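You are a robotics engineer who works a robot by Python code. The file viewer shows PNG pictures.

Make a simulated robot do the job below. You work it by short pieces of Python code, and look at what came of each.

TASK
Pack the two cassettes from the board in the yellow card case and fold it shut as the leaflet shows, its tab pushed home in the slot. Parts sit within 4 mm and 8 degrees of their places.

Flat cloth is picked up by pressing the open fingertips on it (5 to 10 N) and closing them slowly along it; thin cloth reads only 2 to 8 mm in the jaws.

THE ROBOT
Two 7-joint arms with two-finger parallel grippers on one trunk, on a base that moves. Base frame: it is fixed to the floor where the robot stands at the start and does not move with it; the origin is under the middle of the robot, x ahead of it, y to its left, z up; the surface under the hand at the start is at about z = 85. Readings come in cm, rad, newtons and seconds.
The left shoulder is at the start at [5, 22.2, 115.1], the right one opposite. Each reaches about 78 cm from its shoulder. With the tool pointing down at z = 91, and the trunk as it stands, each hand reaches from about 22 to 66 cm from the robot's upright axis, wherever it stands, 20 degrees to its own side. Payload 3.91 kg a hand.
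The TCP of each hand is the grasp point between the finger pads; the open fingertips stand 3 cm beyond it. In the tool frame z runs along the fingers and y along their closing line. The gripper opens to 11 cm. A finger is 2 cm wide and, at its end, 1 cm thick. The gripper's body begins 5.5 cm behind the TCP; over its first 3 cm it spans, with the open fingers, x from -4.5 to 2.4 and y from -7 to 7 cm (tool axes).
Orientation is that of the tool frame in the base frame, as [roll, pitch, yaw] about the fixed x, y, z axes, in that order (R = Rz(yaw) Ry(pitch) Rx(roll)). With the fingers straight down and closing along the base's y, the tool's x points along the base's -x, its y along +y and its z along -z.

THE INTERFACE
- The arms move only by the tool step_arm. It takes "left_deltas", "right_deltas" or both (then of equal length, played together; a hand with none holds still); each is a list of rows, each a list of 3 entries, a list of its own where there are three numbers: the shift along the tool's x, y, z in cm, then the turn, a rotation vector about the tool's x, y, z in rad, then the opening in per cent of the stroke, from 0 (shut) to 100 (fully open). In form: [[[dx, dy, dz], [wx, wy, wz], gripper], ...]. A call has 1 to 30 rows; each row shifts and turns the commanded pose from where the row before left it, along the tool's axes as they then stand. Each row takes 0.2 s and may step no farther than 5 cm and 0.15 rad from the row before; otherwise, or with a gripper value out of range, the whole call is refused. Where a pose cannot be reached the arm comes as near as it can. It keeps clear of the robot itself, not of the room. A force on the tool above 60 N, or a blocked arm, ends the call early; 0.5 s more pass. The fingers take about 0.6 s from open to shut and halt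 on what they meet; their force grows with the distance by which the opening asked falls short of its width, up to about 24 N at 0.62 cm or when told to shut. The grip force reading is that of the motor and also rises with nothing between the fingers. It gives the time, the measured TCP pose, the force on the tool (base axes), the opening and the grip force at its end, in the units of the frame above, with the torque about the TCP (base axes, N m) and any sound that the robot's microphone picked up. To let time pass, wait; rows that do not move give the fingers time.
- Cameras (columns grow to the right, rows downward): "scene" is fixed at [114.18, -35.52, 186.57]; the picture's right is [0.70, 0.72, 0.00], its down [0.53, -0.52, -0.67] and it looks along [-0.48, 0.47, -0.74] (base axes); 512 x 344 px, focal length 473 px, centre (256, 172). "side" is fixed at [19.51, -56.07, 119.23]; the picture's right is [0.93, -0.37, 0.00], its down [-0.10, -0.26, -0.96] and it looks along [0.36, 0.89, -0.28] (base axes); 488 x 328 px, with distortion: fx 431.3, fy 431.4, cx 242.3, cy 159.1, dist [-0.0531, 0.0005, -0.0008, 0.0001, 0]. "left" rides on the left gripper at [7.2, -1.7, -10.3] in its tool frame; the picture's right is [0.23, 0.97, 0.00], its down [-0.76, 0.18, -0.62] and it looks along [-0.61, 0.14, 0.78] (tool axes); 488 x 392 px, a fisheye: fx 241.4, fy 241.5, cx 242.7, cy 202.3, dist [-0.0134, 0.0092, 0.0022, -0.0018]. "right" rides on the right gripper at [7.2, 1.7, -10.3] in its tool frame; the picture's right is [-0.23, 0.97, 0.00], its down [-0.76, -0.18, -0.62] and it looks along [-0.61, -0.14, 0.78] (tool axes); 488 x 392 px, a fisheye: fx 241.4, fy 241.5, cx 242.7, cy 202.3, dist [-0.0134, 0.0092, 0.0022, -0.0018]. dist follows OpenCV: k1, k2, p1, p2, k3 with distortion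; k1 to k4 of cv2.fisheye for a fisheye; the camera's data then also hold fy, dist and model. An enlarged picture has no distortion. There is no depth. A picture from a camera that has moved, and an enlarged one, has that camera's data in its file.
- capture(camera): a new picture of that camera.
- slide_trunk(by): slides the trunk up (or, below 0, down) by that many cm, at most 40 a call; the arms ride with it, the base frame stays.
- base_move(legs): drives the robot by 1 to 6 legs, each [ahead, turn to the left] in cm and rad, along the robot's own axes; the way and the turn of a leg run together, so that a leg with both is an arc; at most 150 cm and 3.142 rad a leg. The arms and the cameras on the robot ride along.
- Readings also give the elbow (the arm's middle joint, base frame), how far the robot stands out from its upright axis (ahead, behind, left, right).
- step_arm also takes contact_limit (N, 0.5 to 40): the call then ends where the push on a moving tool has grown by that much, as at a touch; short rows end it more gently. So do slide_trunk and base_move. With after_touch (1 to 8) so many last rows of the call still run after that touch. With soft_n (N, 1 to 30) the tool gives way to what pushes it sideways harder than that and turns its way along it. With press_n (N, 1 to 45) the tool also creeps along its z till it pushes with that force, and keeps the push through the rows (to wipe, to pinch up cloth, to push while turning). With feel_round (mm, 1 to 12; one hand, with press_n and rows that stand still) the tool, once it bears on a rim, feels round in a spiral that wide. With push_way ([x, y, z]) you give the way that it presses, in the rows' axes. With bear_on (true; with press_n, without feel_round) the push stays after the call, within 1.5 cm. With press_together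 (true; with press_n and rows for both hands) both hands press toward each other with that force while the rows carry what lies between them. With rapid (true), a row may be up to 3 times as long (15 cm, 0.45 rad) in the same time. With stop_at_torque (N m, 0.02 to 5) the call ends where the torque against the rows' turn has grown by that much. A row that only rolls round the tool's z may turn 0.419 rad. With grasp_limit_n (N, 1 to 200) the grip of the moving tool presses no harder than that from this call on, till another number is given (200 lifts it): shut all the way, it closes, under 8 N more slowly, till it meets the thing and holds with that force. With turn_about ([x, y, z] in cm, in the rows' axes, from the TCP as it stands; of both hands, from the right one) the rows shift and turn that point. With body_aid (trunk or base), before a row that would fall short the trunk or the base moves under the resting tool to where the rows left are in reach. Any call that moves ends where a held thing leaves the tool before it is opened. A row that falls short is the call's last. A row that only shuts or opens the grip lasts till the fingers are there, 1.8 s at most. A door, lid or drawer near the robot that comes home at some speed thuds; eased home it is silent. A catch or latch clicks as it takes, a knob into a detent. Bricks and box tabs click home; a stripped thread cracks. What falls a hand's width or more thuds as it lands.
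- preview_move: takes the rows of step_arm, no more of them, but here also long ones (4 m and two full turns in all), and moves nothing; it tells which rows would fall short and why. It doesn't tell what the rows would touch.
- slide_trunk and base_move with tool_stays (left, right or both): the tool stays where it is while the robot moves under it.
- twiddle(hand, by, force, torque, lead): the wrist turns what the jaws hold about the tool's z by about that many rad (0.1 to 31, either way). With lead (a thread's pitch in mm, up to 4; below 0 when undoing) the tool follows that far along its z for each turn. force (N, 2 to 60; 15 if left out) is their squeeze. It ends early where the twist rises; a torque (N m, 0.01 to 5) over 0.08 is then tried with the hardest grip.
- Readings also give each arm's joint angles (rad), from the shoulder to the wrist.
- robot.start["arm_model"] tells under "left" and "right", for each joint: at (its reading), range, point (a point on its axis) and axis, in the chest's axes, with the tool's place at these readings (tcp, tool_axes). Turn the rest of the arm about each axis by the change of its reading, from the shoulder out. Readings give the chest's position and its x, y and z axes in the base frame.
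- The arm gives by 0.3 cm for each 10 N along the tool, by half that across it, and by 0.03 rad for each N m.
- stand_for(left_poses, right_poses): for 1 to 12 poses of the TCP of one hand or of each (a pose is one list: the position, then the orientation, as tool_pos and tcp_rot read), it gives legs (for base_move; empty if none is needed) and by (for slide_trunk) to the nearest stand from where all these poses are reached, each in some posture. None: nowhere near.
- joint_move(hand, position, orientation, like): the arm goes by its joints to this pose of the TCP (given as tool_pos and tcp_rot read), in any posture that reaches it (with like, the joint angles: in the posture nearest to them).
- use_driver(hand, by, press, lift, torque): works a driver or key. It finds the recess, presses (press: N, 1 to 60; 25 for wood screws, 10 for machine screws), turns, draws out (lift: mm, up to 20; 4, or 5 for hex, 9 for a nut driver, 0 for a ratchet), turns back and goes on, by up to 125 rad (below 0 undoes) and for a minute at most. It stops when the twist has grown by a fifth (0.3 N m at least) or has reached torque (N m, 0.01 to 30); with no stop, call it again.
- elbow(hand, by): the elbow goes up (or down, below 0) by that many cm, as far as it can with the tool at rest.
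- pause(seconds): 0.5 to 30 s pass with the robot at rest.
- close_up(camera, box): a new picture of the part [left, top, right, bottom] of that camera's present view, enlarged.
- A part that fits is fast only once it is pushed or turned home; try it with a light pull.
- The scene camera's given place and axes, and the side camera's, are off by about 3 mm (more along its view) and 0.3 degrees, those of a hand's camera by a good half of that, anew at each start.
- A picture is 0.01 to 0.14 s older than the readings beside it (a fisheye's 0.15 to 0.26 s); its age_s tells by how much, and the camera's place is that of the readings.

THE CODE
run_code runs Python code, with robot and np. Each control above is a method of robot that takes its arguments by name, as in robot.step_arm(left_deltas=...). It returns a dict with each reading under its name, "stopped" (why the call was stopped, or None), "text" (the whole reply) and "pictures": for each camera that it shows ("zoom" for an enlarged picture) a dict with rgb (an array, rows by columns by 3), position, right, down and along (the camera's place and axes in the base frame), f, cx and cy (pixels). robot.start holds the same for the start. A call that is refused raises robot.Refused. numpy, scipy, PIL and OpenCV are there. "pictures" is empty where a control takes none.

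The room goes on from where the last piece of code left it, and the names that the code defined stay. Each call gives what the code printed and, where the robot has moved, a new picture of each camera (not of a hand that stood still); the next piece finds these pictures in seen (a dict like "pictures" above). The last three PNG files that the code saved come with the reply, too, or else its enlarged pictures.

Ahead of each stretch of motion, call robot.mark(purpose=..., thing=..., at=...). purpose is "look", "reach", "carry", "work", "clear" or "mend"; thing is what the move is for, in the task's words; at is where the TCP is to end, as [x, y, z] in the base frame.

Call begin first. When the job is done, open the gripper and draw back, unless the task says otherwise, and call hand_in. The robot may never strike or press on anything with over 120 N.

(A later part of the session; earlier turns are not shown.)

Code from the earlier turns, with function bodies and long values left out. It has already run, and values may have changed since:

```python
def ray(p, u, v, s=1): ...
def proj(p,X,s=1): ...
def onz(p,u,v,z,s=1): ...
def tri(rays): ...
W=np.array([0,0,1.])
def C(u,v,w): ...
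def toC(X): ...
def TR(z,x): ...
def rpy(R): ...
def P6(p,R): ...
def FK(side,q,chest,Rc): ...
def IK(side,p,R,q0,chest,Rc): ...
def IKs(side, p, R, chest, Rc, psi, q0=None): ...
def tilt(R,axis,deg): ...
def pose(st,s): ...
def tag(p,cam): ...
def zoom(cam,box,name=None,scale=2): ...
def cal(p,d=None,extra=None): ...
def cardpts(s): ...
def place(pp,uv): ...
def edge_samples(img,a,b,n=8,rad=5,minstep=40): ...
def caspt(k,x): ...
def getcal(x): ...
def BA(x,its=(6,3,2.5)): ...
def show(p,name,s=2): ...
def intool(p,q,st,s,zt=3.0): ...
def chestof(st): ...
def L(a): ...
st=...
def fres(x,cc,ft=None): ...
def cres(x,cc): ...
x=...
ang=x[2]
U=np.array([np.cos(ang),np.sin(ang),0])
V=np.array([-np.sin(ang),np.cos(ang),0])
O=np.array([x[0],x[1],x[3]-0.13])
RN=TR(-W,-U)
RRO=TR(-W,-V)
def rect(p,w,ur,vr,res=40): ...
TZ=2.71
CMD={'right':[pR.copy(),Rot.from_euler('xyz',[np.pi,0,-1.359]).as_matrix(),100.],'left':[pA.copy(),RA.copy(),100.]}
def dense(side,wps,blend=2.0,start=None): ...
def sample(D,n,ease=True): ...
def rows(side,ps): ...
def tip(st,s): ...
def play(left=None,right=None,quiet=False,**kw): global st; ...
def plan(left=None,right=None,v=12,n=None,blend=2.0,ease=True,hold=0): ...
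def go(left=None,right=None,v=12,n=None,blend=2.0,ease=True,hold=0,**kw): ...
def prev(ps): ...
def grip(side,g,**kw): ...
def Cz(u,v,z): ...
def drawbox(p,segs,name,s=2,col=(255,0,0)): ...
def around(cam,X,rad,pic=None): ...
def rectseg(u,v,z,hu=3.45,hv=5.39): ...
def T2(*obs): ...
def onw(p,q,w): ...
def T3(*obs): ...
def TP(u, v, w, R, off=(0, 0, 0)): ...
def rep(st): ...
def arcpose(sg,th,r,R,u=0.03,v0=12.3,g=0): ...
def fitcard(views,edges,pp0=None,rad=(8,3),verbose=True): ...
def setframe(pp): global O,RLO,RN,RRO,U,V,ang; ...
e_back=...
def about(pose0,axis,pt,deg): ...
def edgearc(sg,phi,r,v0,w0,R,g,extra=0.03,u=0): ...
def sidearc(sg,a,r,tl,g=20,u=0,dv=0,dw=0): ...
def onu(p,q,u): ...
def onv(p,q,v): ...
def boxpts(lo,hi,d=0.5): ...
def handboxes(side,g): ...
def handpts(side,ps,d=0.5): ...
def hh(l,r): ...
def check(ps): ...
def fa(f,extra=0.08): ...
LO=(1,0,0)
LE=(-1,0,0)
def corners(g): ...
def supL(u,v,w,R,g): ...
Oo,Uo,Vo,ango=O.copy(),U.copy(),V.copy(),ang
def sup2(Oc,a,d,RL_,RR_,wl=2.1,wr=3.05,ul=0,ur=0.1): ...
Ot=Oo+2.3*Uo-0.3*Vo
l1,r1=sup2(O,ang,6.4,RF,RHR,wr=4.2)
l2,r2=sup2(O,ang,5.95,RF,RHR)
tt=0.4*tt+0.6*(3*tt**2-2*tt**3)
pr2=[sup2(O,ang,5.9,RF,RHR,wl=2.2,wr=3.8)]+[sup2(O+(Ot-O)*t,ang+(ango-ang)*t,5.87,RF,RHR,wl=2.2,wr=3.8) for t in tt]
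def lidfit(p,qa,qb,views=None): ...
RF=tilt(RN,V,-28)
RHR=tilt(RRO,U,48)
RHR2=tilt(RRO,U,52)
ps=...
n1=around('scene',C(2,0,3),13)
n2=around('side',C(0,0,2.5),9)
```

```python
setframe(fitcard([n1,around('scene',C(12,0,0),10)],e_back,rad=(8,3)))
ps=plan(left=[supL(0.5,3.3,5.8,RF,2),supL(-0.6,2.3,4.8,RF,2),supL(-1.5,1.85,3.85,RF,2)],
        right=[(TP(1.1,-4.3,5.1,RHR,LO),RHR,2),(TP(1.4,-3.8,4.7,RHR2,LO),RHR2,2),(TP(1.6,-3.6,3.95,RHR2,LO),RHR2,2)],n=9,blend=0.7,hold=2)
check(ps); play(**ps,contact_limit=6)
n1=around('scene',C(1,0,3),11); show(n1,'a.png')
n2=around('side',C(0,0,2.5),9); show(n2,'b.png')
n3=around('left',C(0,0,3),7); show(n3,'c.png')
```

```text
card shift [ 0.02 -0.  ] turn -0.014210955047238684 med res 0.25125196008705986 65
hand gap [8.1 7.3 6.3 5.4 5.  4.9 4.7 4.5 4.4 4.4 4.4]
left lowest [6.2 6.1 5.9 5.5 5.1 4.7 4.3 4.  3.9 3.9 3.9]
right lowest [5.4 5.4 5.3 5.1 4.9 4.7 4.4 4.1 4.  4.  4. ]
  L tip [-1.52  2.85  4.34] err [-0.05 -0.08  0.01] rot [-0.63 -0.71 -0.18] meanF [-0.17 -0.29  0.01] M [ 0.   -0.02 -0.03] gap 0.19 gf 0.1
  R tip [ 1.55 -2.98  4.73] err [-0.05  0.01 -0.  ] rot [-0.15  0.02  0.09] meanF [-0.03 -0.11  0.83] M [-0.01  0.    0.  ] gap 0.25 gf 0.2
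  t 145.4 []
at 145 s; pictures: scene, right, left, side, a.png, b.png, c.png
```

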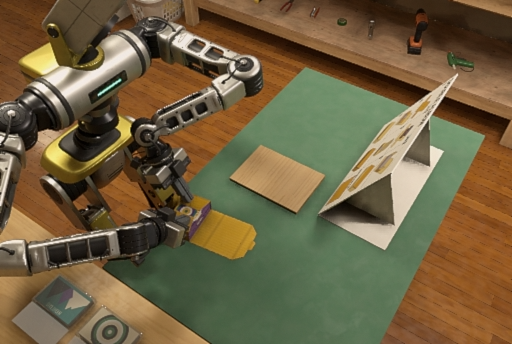

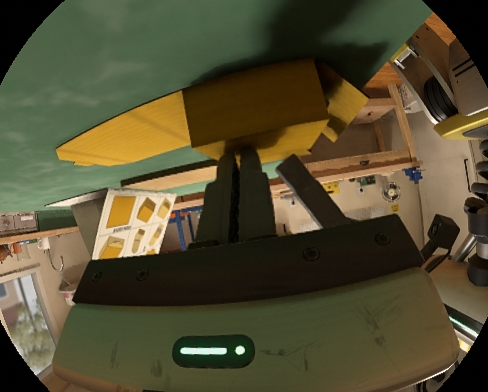

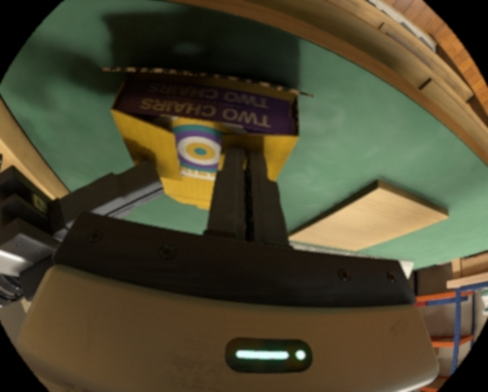

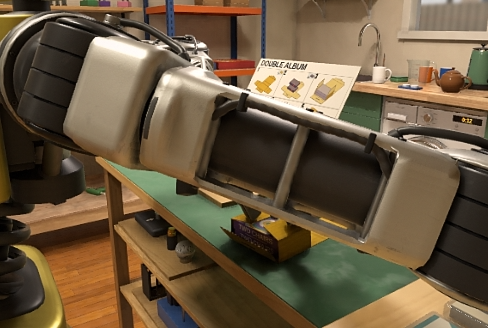

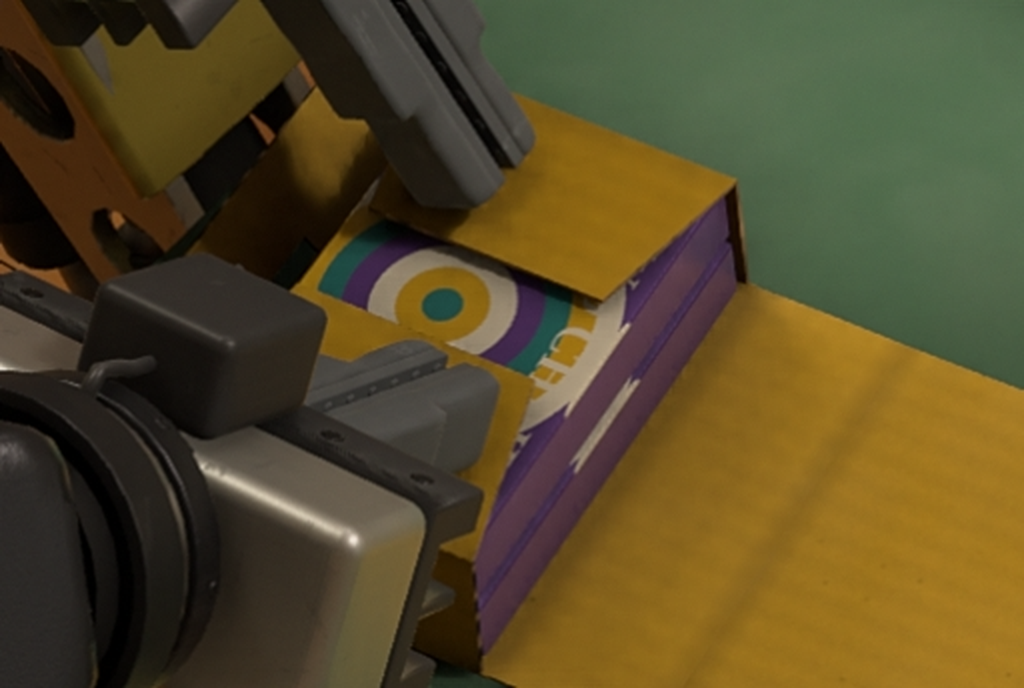

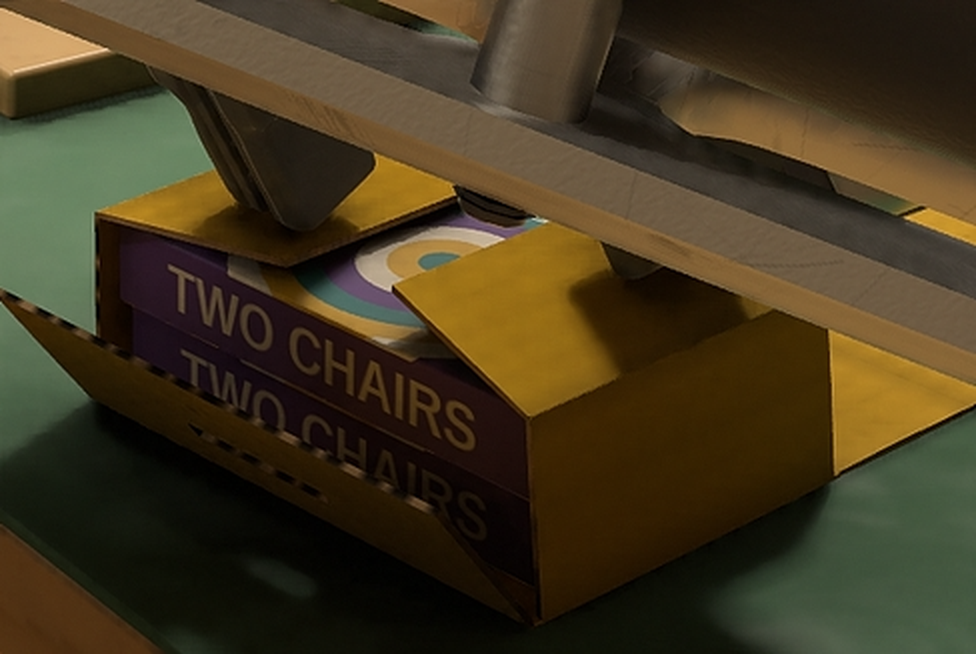

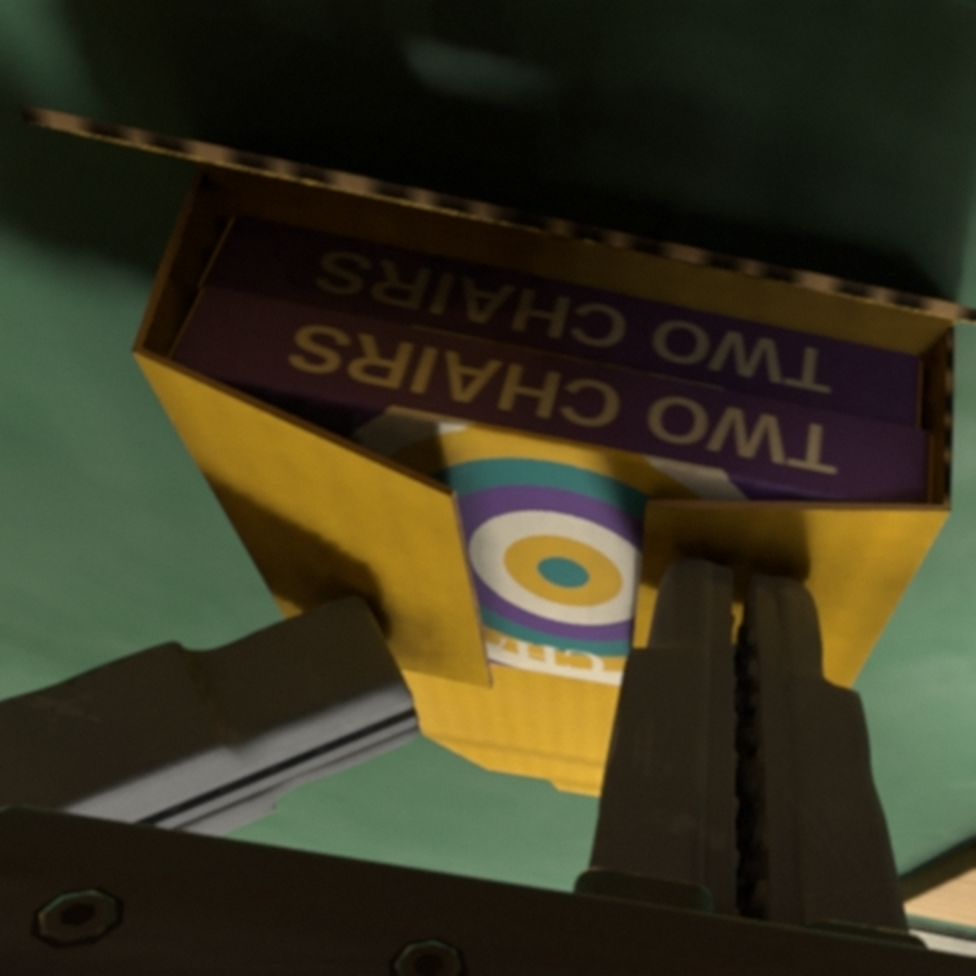

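```python
setframe(fitcard([n1,around('scene',C(12,0,0),10)],e_back,rad=(8,3)))
RF1=tilt(tilt(RF,U,0.6),V,0.6)
rR=[TP(1.6,-3.75,3.74,RHR2,LO),RHR2,2]
pl_=[[TP(-2.3,c_,w_,RF1,LO),RF1,g_] for c_,g_,w_ in((2.5,2,4.0),(2.0,8,4.12),(1.55,18,4.15),(1.2,26,4.15),(0.8,31,4.15),(0.4,31,4.1),(0.12,31,3.95),(0.08,31,3.75),(0.08,31,3.62))]
ps=dict(left=pl_,right=[rR]*len(pl_)); check(ps); prev(ps)
robot.mark(purpose="work",thing="side flaps of the card case (hold down)",at=L(pl_[-1][0]))
play(**ps,contact_limit=5)
n1=around('scene',C(1,0,3),11); show(n1,'a.png')
n2=around('side',C(0,0,2.5),9); show(n2,'b.png')
n3=around('left',C(0,0,3),7); show(n3,'c.png')
```

```text
card shift [-0.22 -0.15] turn 3.5605719563778195 med res 0.18675354963467525 60
hand gap [3.9 3.1 2.3 1.7 1.4 1.3 1.2 1.3 1.3]
left lowest [4.  4.1 4.1 4.1 4.1 4.1 3.9 3.7 3.6]
right lowest [3.7 3.7 3.7 3.7 3.7 3.7 3.7 3.7 3.7]
preview: every row is in reach
  L tip [-1.45  0.01  4.15] err [-0.05  0.02  0.07] rot [-0.67 -0.38 -0.1 ] F [ 0.32 -0.86  3.2 ] M [ 0.01 -0.01  0.04] gap 3.36 gf 0.0
  R tip [ 1.77 -3.16  4.47] err [ 0.14 -0.02 -0.05] rot [-0.03  0.09  0.24] F [ 0.78 -0.5  -0.6 ] M [0.   0.04 0.02] gap 0.25 gf 0.0
  t 147.9 []
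at 148 s; pictures: scene, left, side, a.png, b.png, c.png
```

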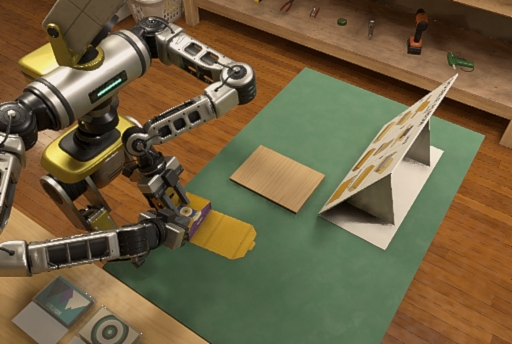

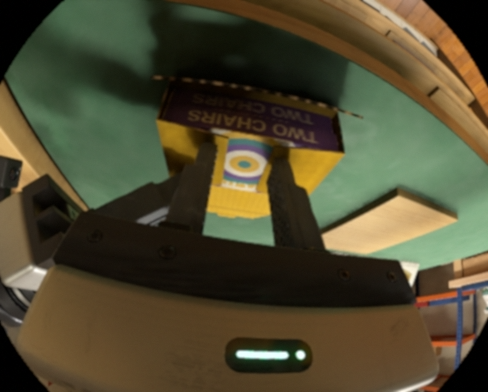

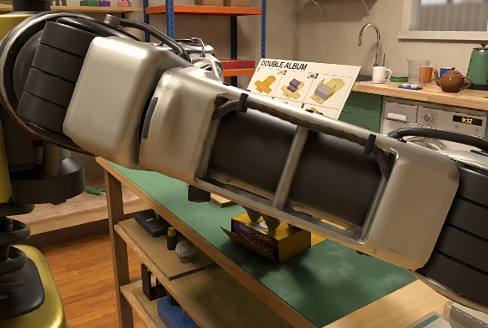

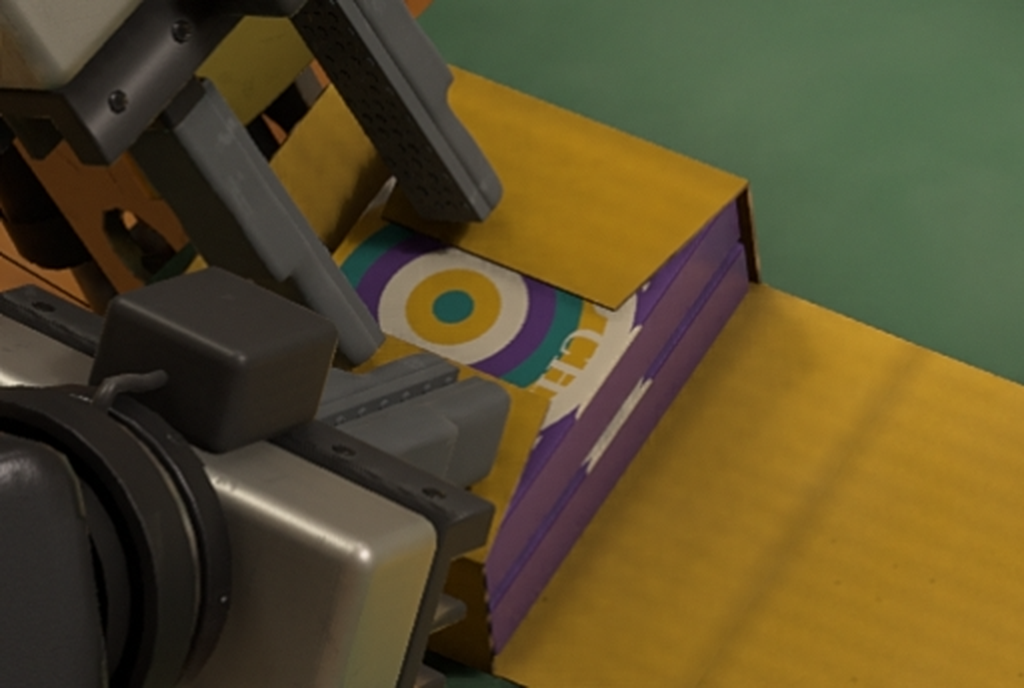

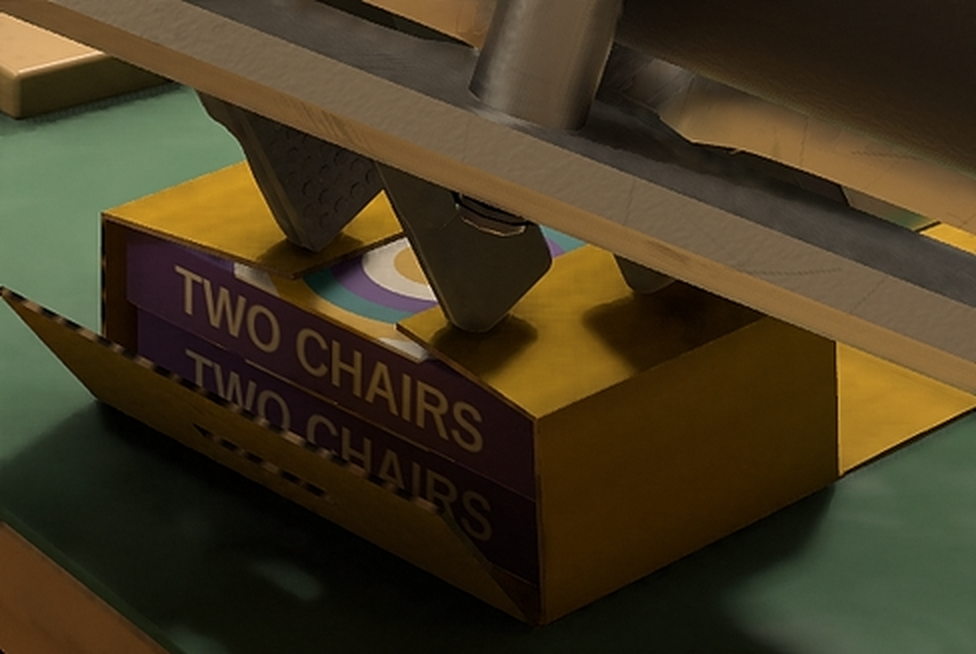

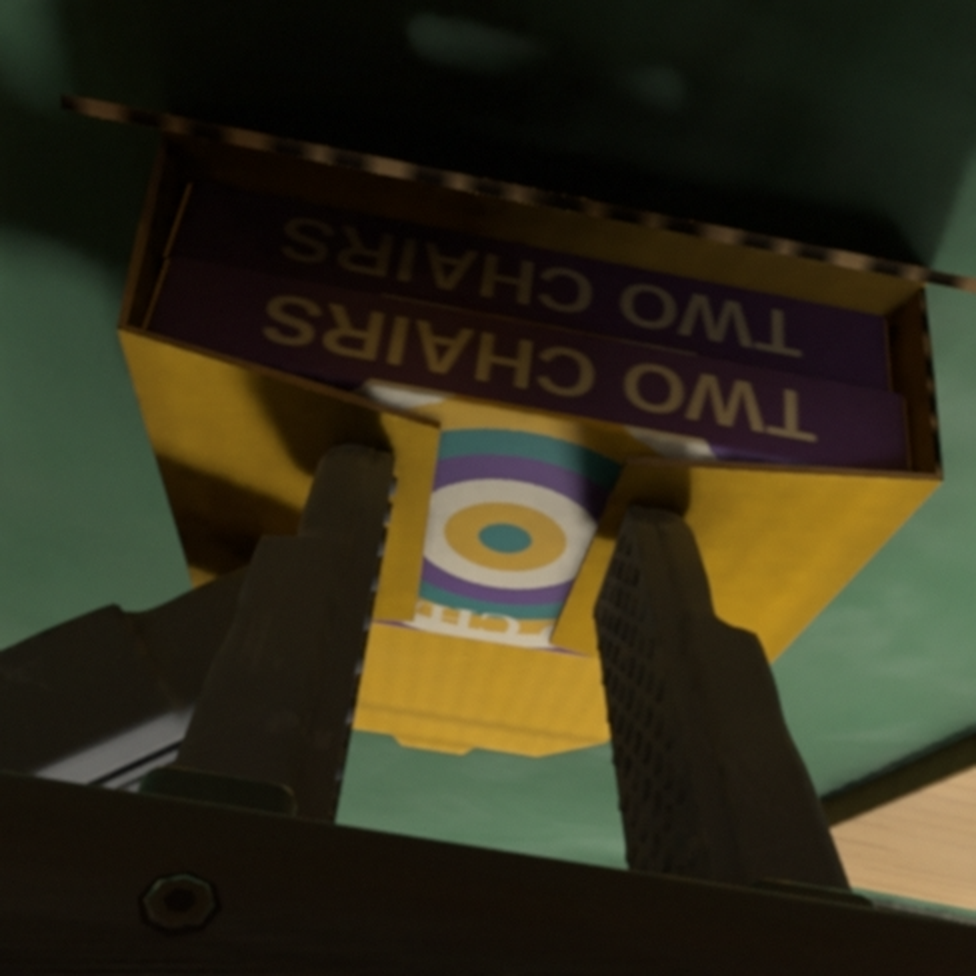

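```python
play(left=[list(CMD['left'])]*3,press_n=8,push_way=L(RF1.T@-W),bear_on=True)
setframe(fitcard([around('scene',C(8,0,0),14),around('scene',C(13,0,0),9)],e_back,rad=(8,3)))
RT=tilt(RRO,V,1.1)
def farpad(u,w,R,g,v=0): return [TP(u,v,w,R,(0,-g*0.055,0)),R,g]   # right hand in O: tool y = -U
print(np.stack([U,V,W])@RRO[:,1])
robot.mark(purpose="reach",thing="tab of the card case",at=L(farpad(19.1,0,RT,55)[0]))
ps=plan(right=[(TP(2.2,-4.3,5.0,RHR2,LO),RHR2,2),(TP(10,-3.5,5.0,RHR,LO),tilt(RRO,U,28),30),farpad(19.6,2.2,RT,55),farpad(19.5,0.35,RT,55)],v=9,blend=[0.7,4,1],hold=1)
check(ps); prev(ps); play(**ps)
n1=around('scene',C(17,0,0.5),6); show(n1,'a.png')
n2=around('side',C(17,0,1),7); show(n2,'b.png')
n3=around('right',C(18,0,0),4); show(n3,'c.png')
```

```text
L tip [-1.45 -0.    4.13] err [-0.05  0.01  0.04] rot [-0.78 -0.49 -0.16] meanF [0.26 0.41 5.68] M [ 0.01 -0.03 -0.02] gap 3.36 gf 0.1
  R tip [ 1.76 -3.14  4.47] err [ 0.13 -0.   -0.05] rot [-0.03  0.02  0.15] meanF [ 0.07 -0.16  0.15] M [0.   0.06 0.01] gap 0.25 gf 0.1
  t 148.6 []
card shift [-0.    0.02] turn -0.060042832476808077 med res 0.23129768903195552 108
[-1.  0.  0.]
hand gap [ 1.8  2.4  2.4  3.2  4.6  5.5  6.3  7.5  8.7  9.9 11.  11.9 12.  12.  12. ]
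right lowest [4.3 5.  4.9 4.8 4.8 4.6 4.3 3.9 3.4 2.9 2.6 2.1 1.  0.3 0.3]
preview: every row is in reach
  L tip [-1.44 -0.05  4.13] err [-0.01 -0.02  0.  ] rot [-0.79 -0.66 -0.22] F [-0.23  0.83  7.2 ] M [-0.   -0.03  0.03] gap 3.37 gf 0.0
  R tip [16.58  0.23  0.29] err [ 0.1   0.23 -0.12] rot [-0.06 -0.03  0.07] F [ 0.58 -0.75 -0.4 ] M [-0.01  0.    0.04] gap 5.97 gf 0.1
  t 151.9 []
at 152 s; pictures: scene, right, side, a.png, b.png, c.png
```

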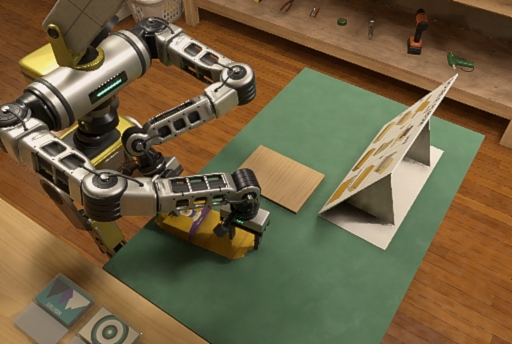

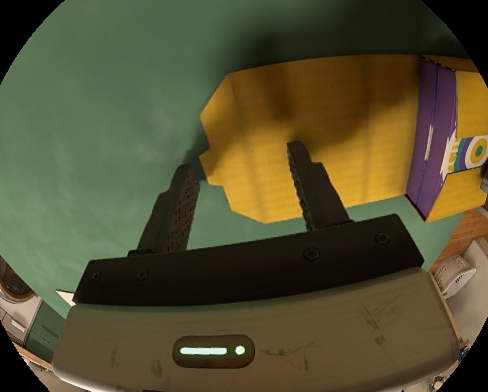

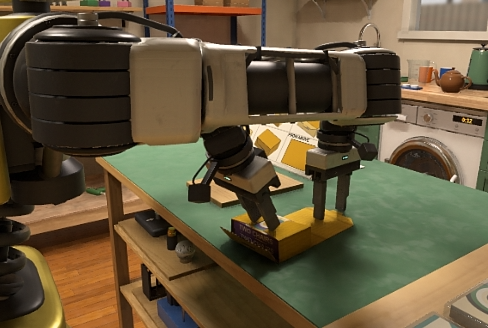

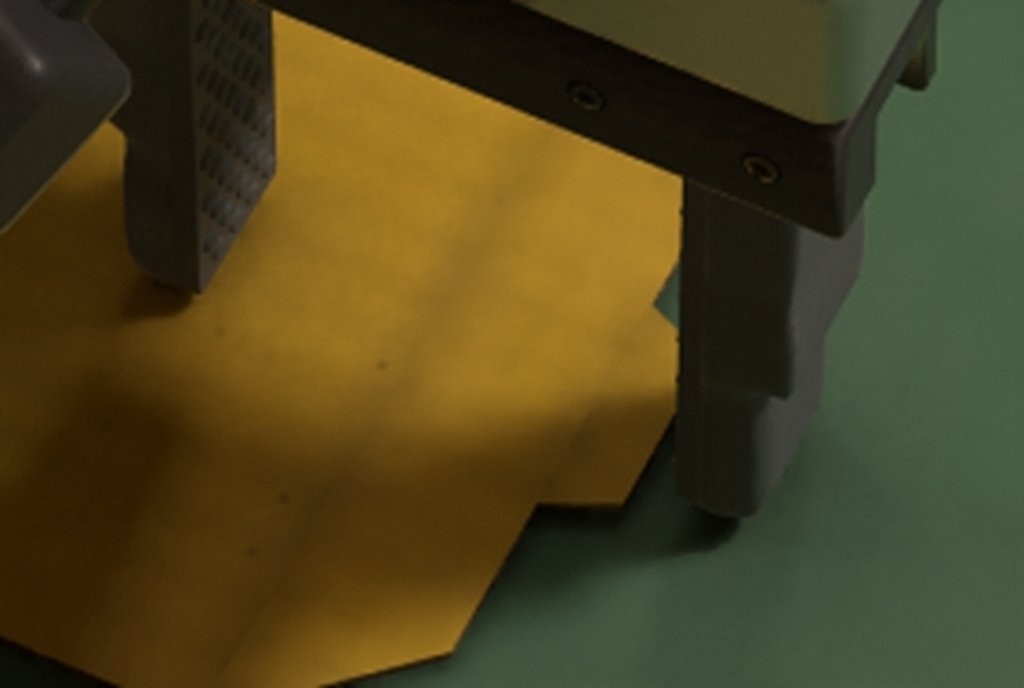

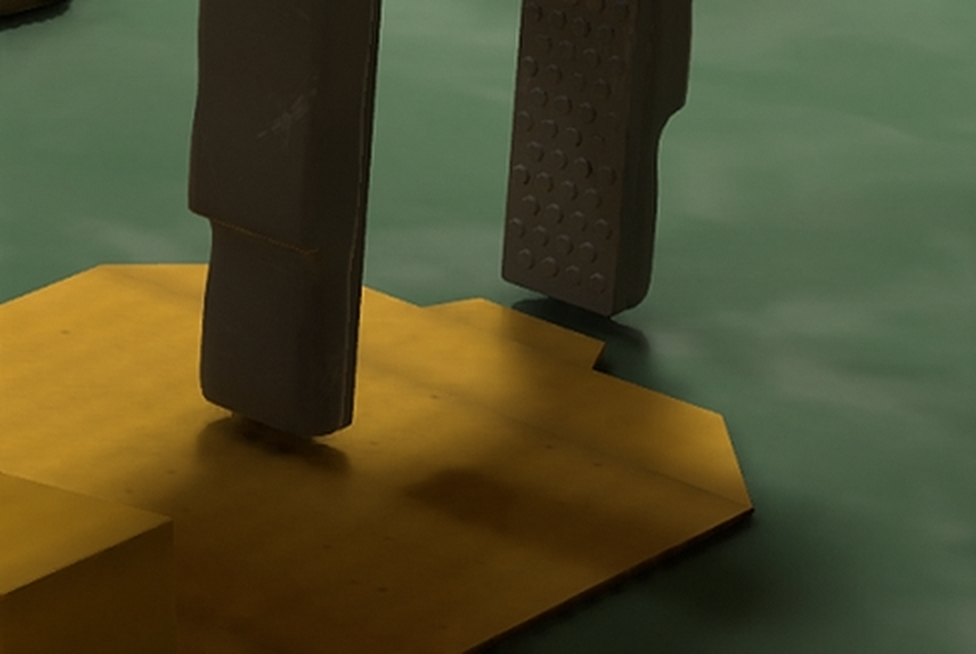

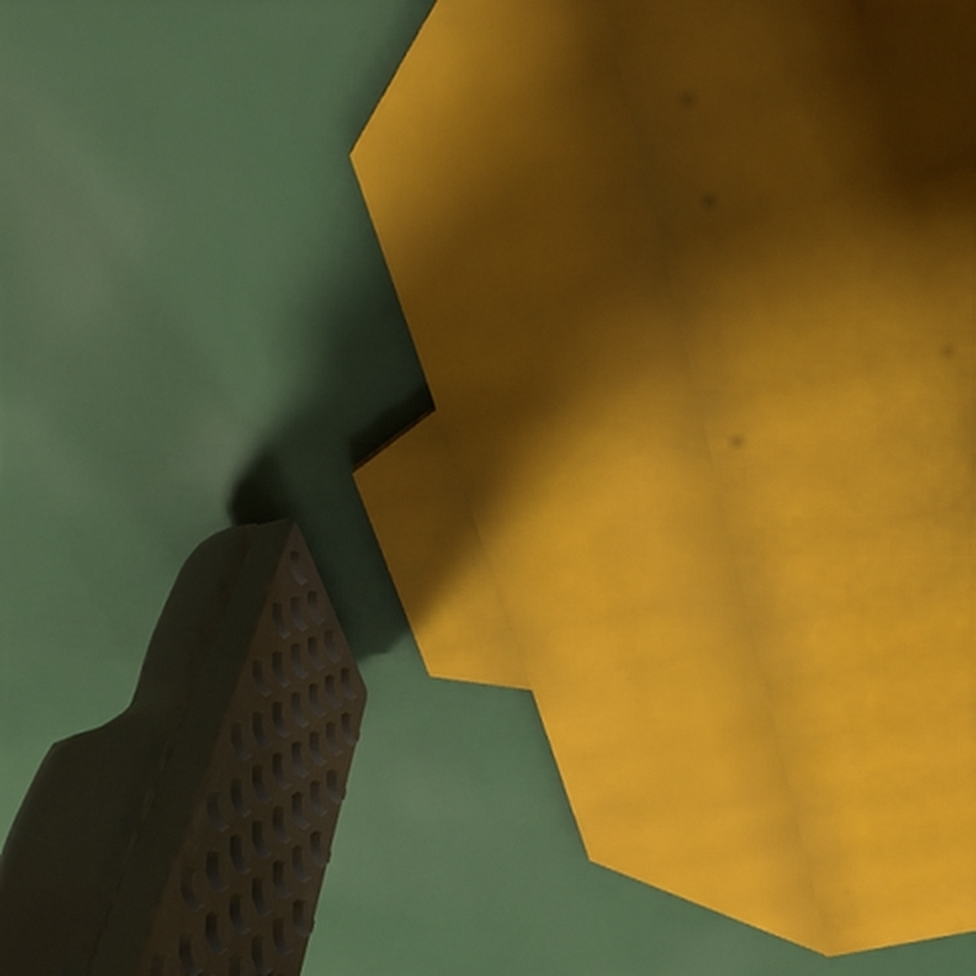

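```python
import inspect
p1=around('scene',C(7,0,2),17); show(p1,'a.png')
p2=around('side',C(7,0,2),17); show(p2,'b.png')
p3=dict(robot.capture(camera='right')['pictures']['right']); p3['cam']='right'; show(p3,'c.png')
```

```text
at 152 s; pictures: a.png, b.png, c.png
```

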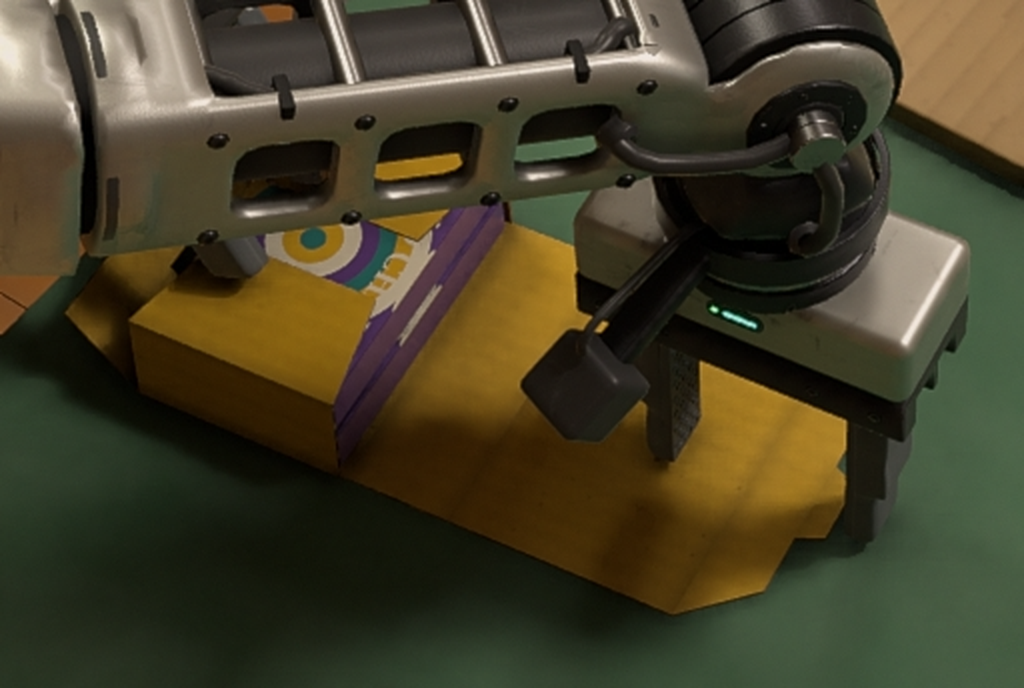

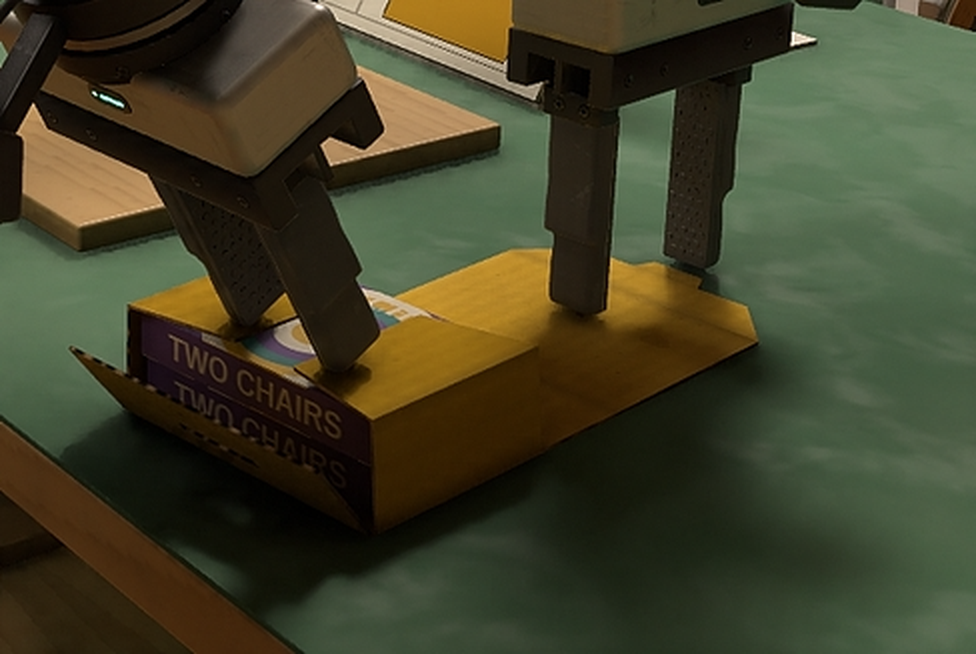

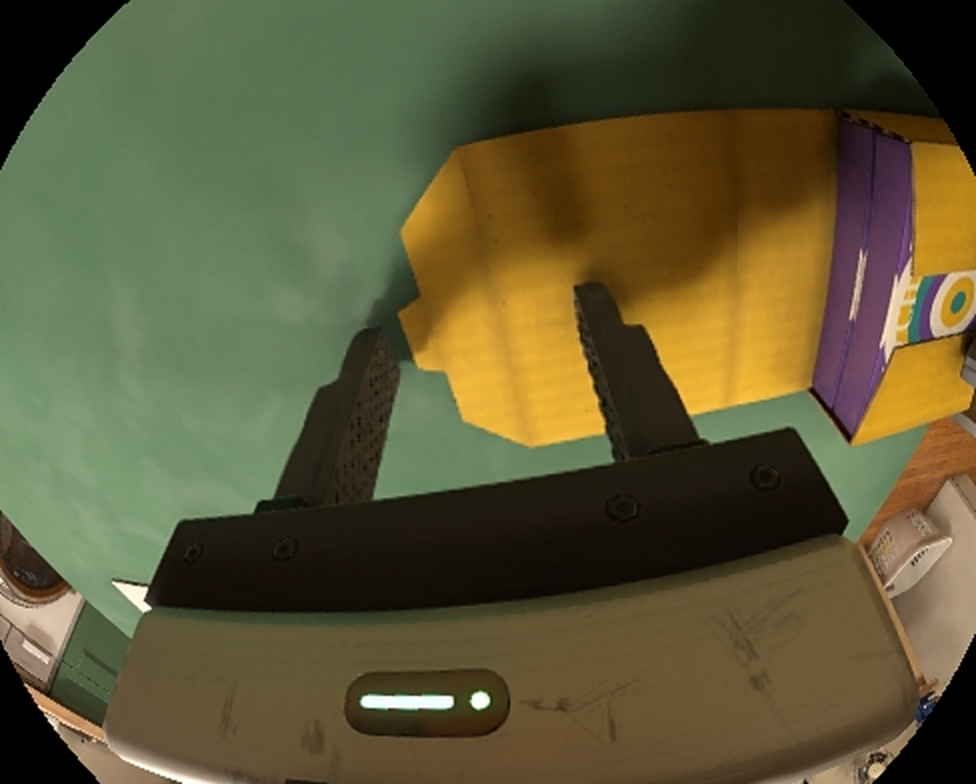

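```python
p1=around('scene',C(18,0,0.5),6); show(p1,'a.png')
p2=around('side',C(17,0,0.5),6.5); show(p2,'b.png')
p3=around('right',C(18.5,0,0.3),4); show(p3,'c.png')
print(st['right_tool_pos'], toC(pose(st,'right')[0]+pose(st,'right')[1]@np.array([0,-5.97/2,TZ])), toC(pose(st,'right')[0]+pose(st,'right')[1]@np.array([0,5.97/2,TZ])))
```

```text
[64.26, 9.2, 88.28] [19.56  0.23  0.24] [13.6   0.23  0.35]
at 152 s; pictures: a.png, b.png, c.png
```

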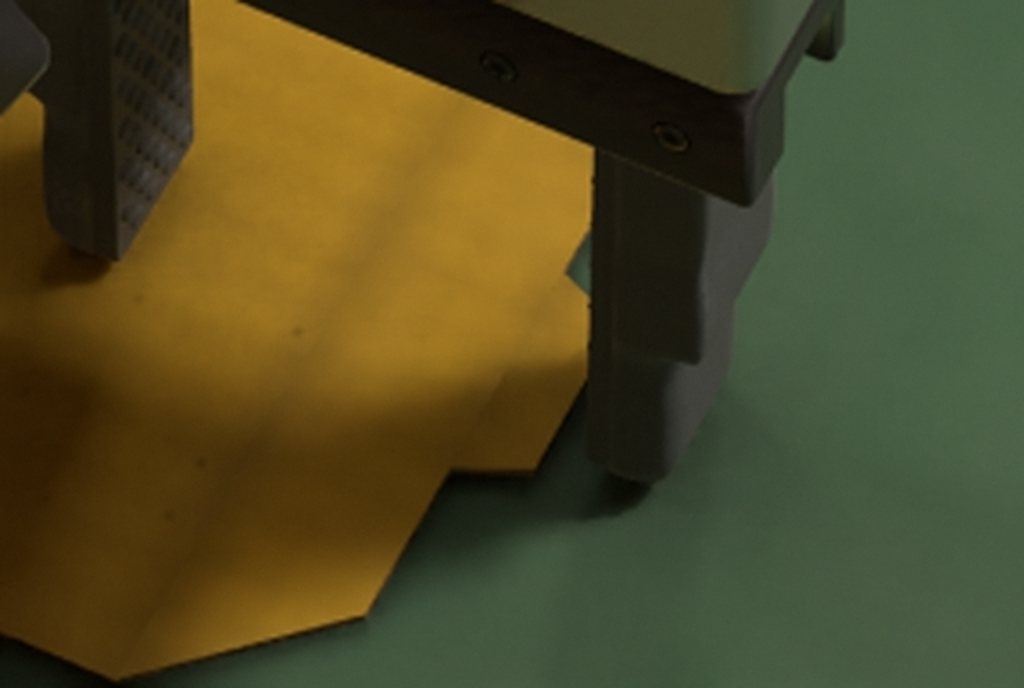

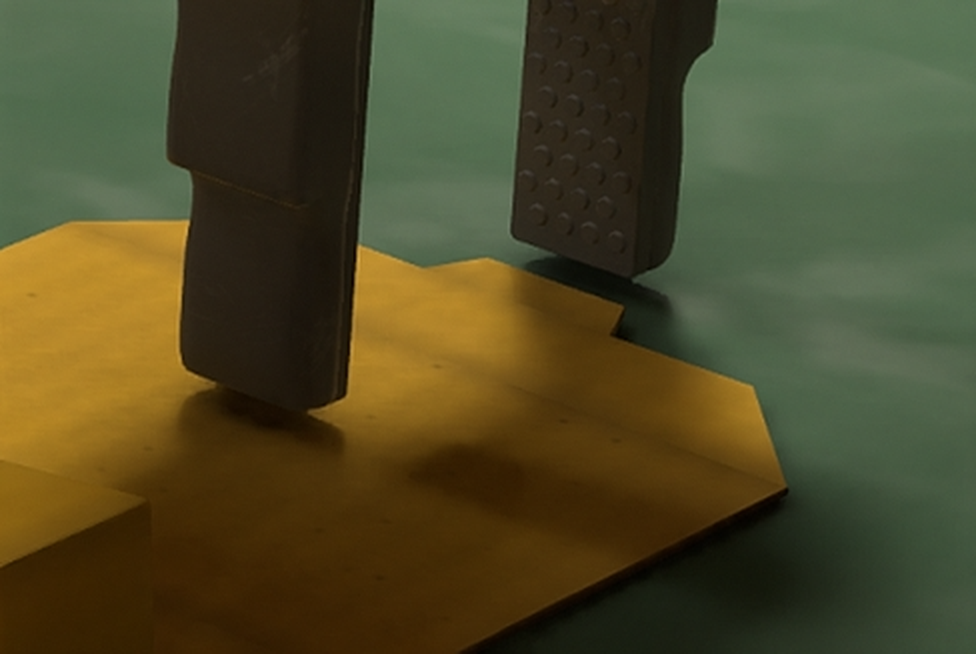

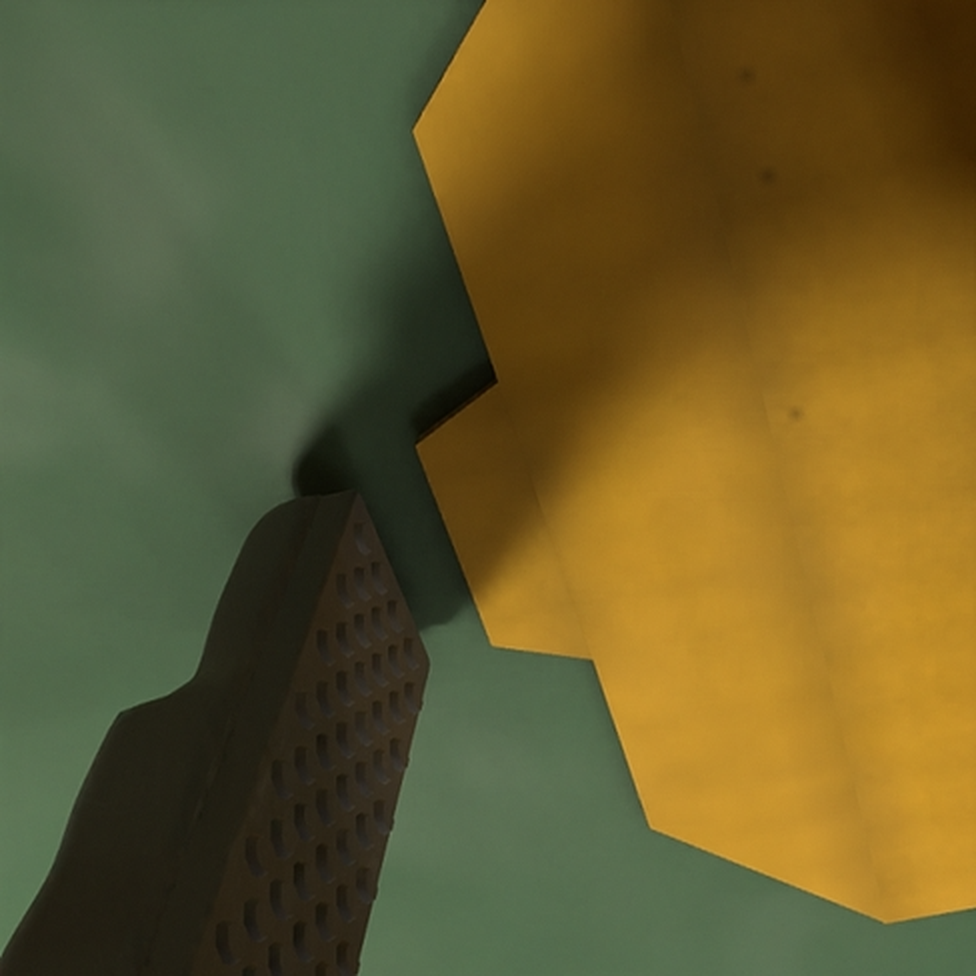

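```python
for nm,a,b,c in [('tab corner',(537,470),(623,304),(417,444)),('tab root',(452,470),(611,335),(496,378)),('lip corner',(364,615),(752,385),(413,131)),('finger corner',(592,462),(635,277),(358,492))]:
    print(nm); print(T2((p1,a),(p2,b),(p3,c)))
print('lip hinge',T2((p1,(117,678)),(p2,(786,488))))
print('tab far corner',T2((p2,(490,258)),(p3,(492,645))))
print('finger far corner',T2((p2,(512,236)),(p3,(430,658))))
```

```text
tab corner
(array([19.13, -1.07,  0.21]), array([0.06, 0.03, 0.09]))
tab root
(array([18.25, -1.49,  0.18]), array([0.05, 0.04, 0.09]))
lip corner
(array([18.23, -3.66,  0.19]), array([0.08, 0.04, 0.11]))
finger corner
(array([19.73, -0.81,  0.37]), array([0.04, 0.04, 0.08]))
lip hinge (array([16.02, -5.7 ,  0.15]), array([0.01, 0.01]))
tab far corner (array([19.16,  1.14,  0.21]), array([0.08, 0.08]))
finger far corner (array([19.73,  1.13,  0.33]), array([0.02, 0.02]))
at 152 s; pictures: none, as the robot has not moved
```

```python
P_,R_=pose(st,'right')
for x_ in (1,-1):
    X=P_+R_@np.array([x_,-5.97/2,TZ]); print(toC(X), 2*proj(cal(p3),X), 2*proj(p3,X))
print(onw(p3,(417,444),0.21), onw(p3,(492,645),0.21), onw(p3,(358,492),0.3), onw(p3,(430,658),0.3))
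def FP():
    P_,R_=pose(st,'right'); g=st['right_finger_gap']
    f=np.array(st['right_force']); fl=np.array(st['left_force'])
    print('far pad',toC(P_+R_@np.array([0,-g/2,TZ])),'F right uvw',np.round([f@U,f@V,f@W],2),'F left',np.round([fl@U,fl@V,fl@W],2),'M',st['right_moment'],st.get('left_still pressing with'))
tgt=farpad(19.2,0.08,RT,55,-0.15)
robot.mark(purpose='reach',thing='tab of the card case',at=L(tgt[0]))
go(right=[tgt],n=3,hold=3,quiet=True); FP()
p3=around('right',C(18.8,0,0.3),2.5); show(p3,'c.png')
p2=around('side',C(18,0,0.5),6.5); show(p2,'b.png')
```

```text
[19.57 -0.77  0.24] [[376.63 475.93]] [[373.56 468.18]]
[19.56  1.23  0.24] [[449.51 655.44]] [[448.35 651.56]]
[19.12 -0.98  0.21] [19.14  1.22  0.21] [19.77 -0.69  0.3 ] [19.74  1.17  0.3 ]
far pad [19.08 -0.03  0.06] F right uvw [-0.24 -0.66  0.4 ] F left [ 0.32 -0.86  6.7 ] M [0.0, 0.0, -0.04] 8
at 153 s; pictures: scene, right, side, c.png, b.png
```

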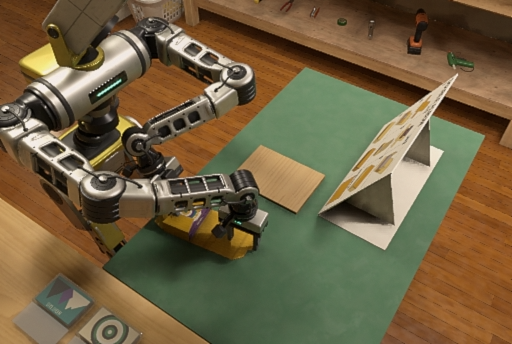

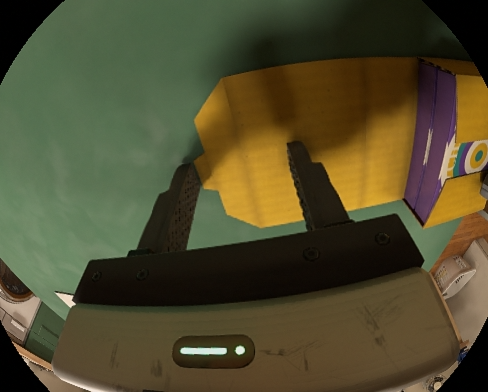

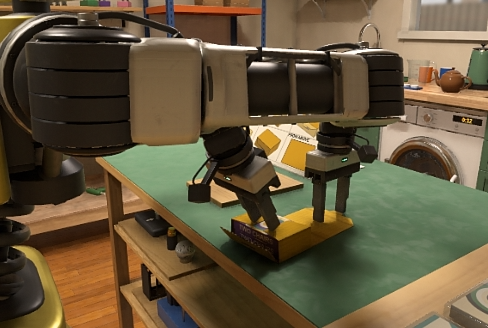

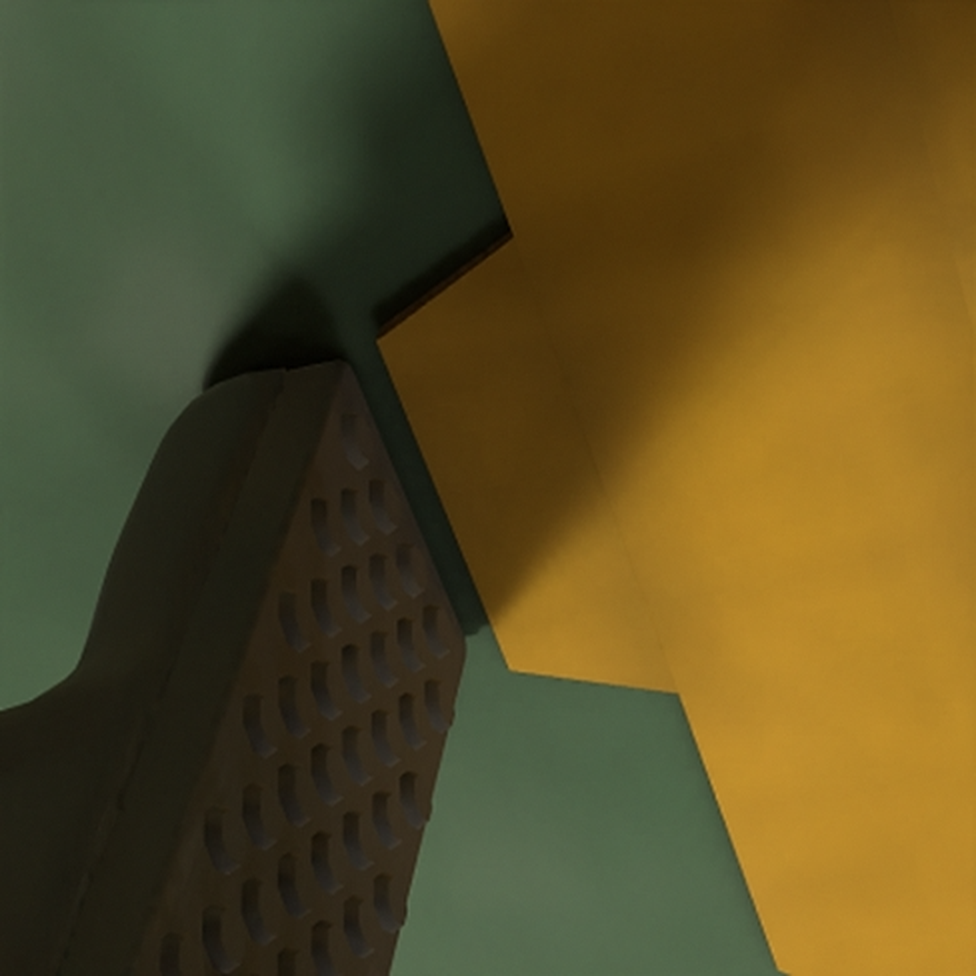

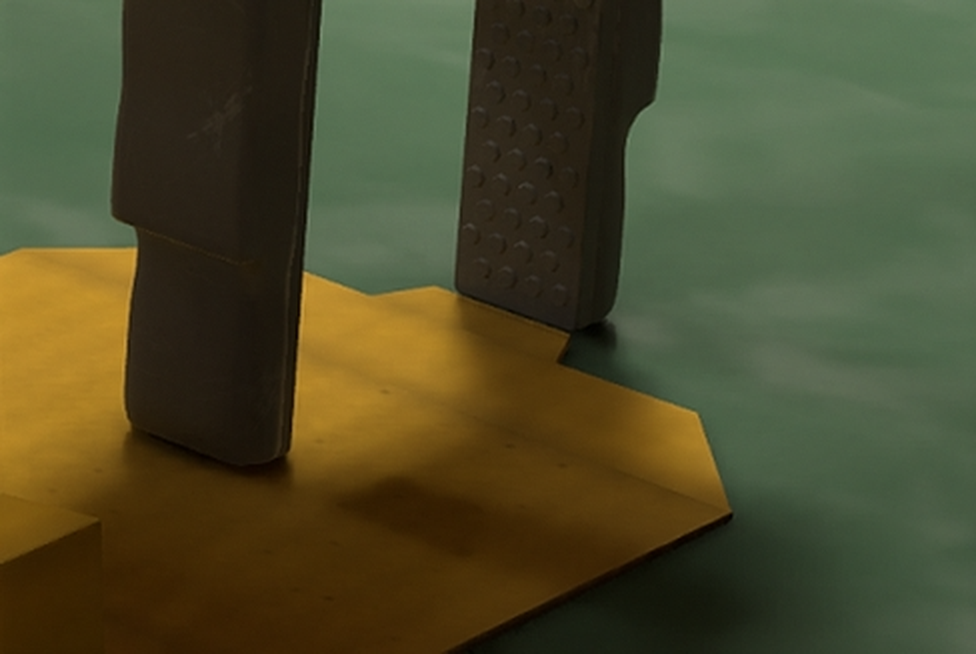

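```python
RT=tilt(RRO,V,2.0)
tgt=farpad(19.17,-0.08,RT,55,-0.12)
go(right=[tgt],n=2,hold=4,quiet=True); FP()
p3=around('right',C(18.8,0,0.3),2.5); show(p3,'c.png')
p2=around('side',C(18,0,0.5),6.5); show(p2,'b.png')
```

```text
far pad [19.31 -0.1   0.09] F right uvw [-0.42 -0.27  2.  ] F left [ 0.43 -0.27  7.9 ] M [0.04, -0.06, -0.01] 8
at 155 s; pictures: scene, side, c.png, b.png
```

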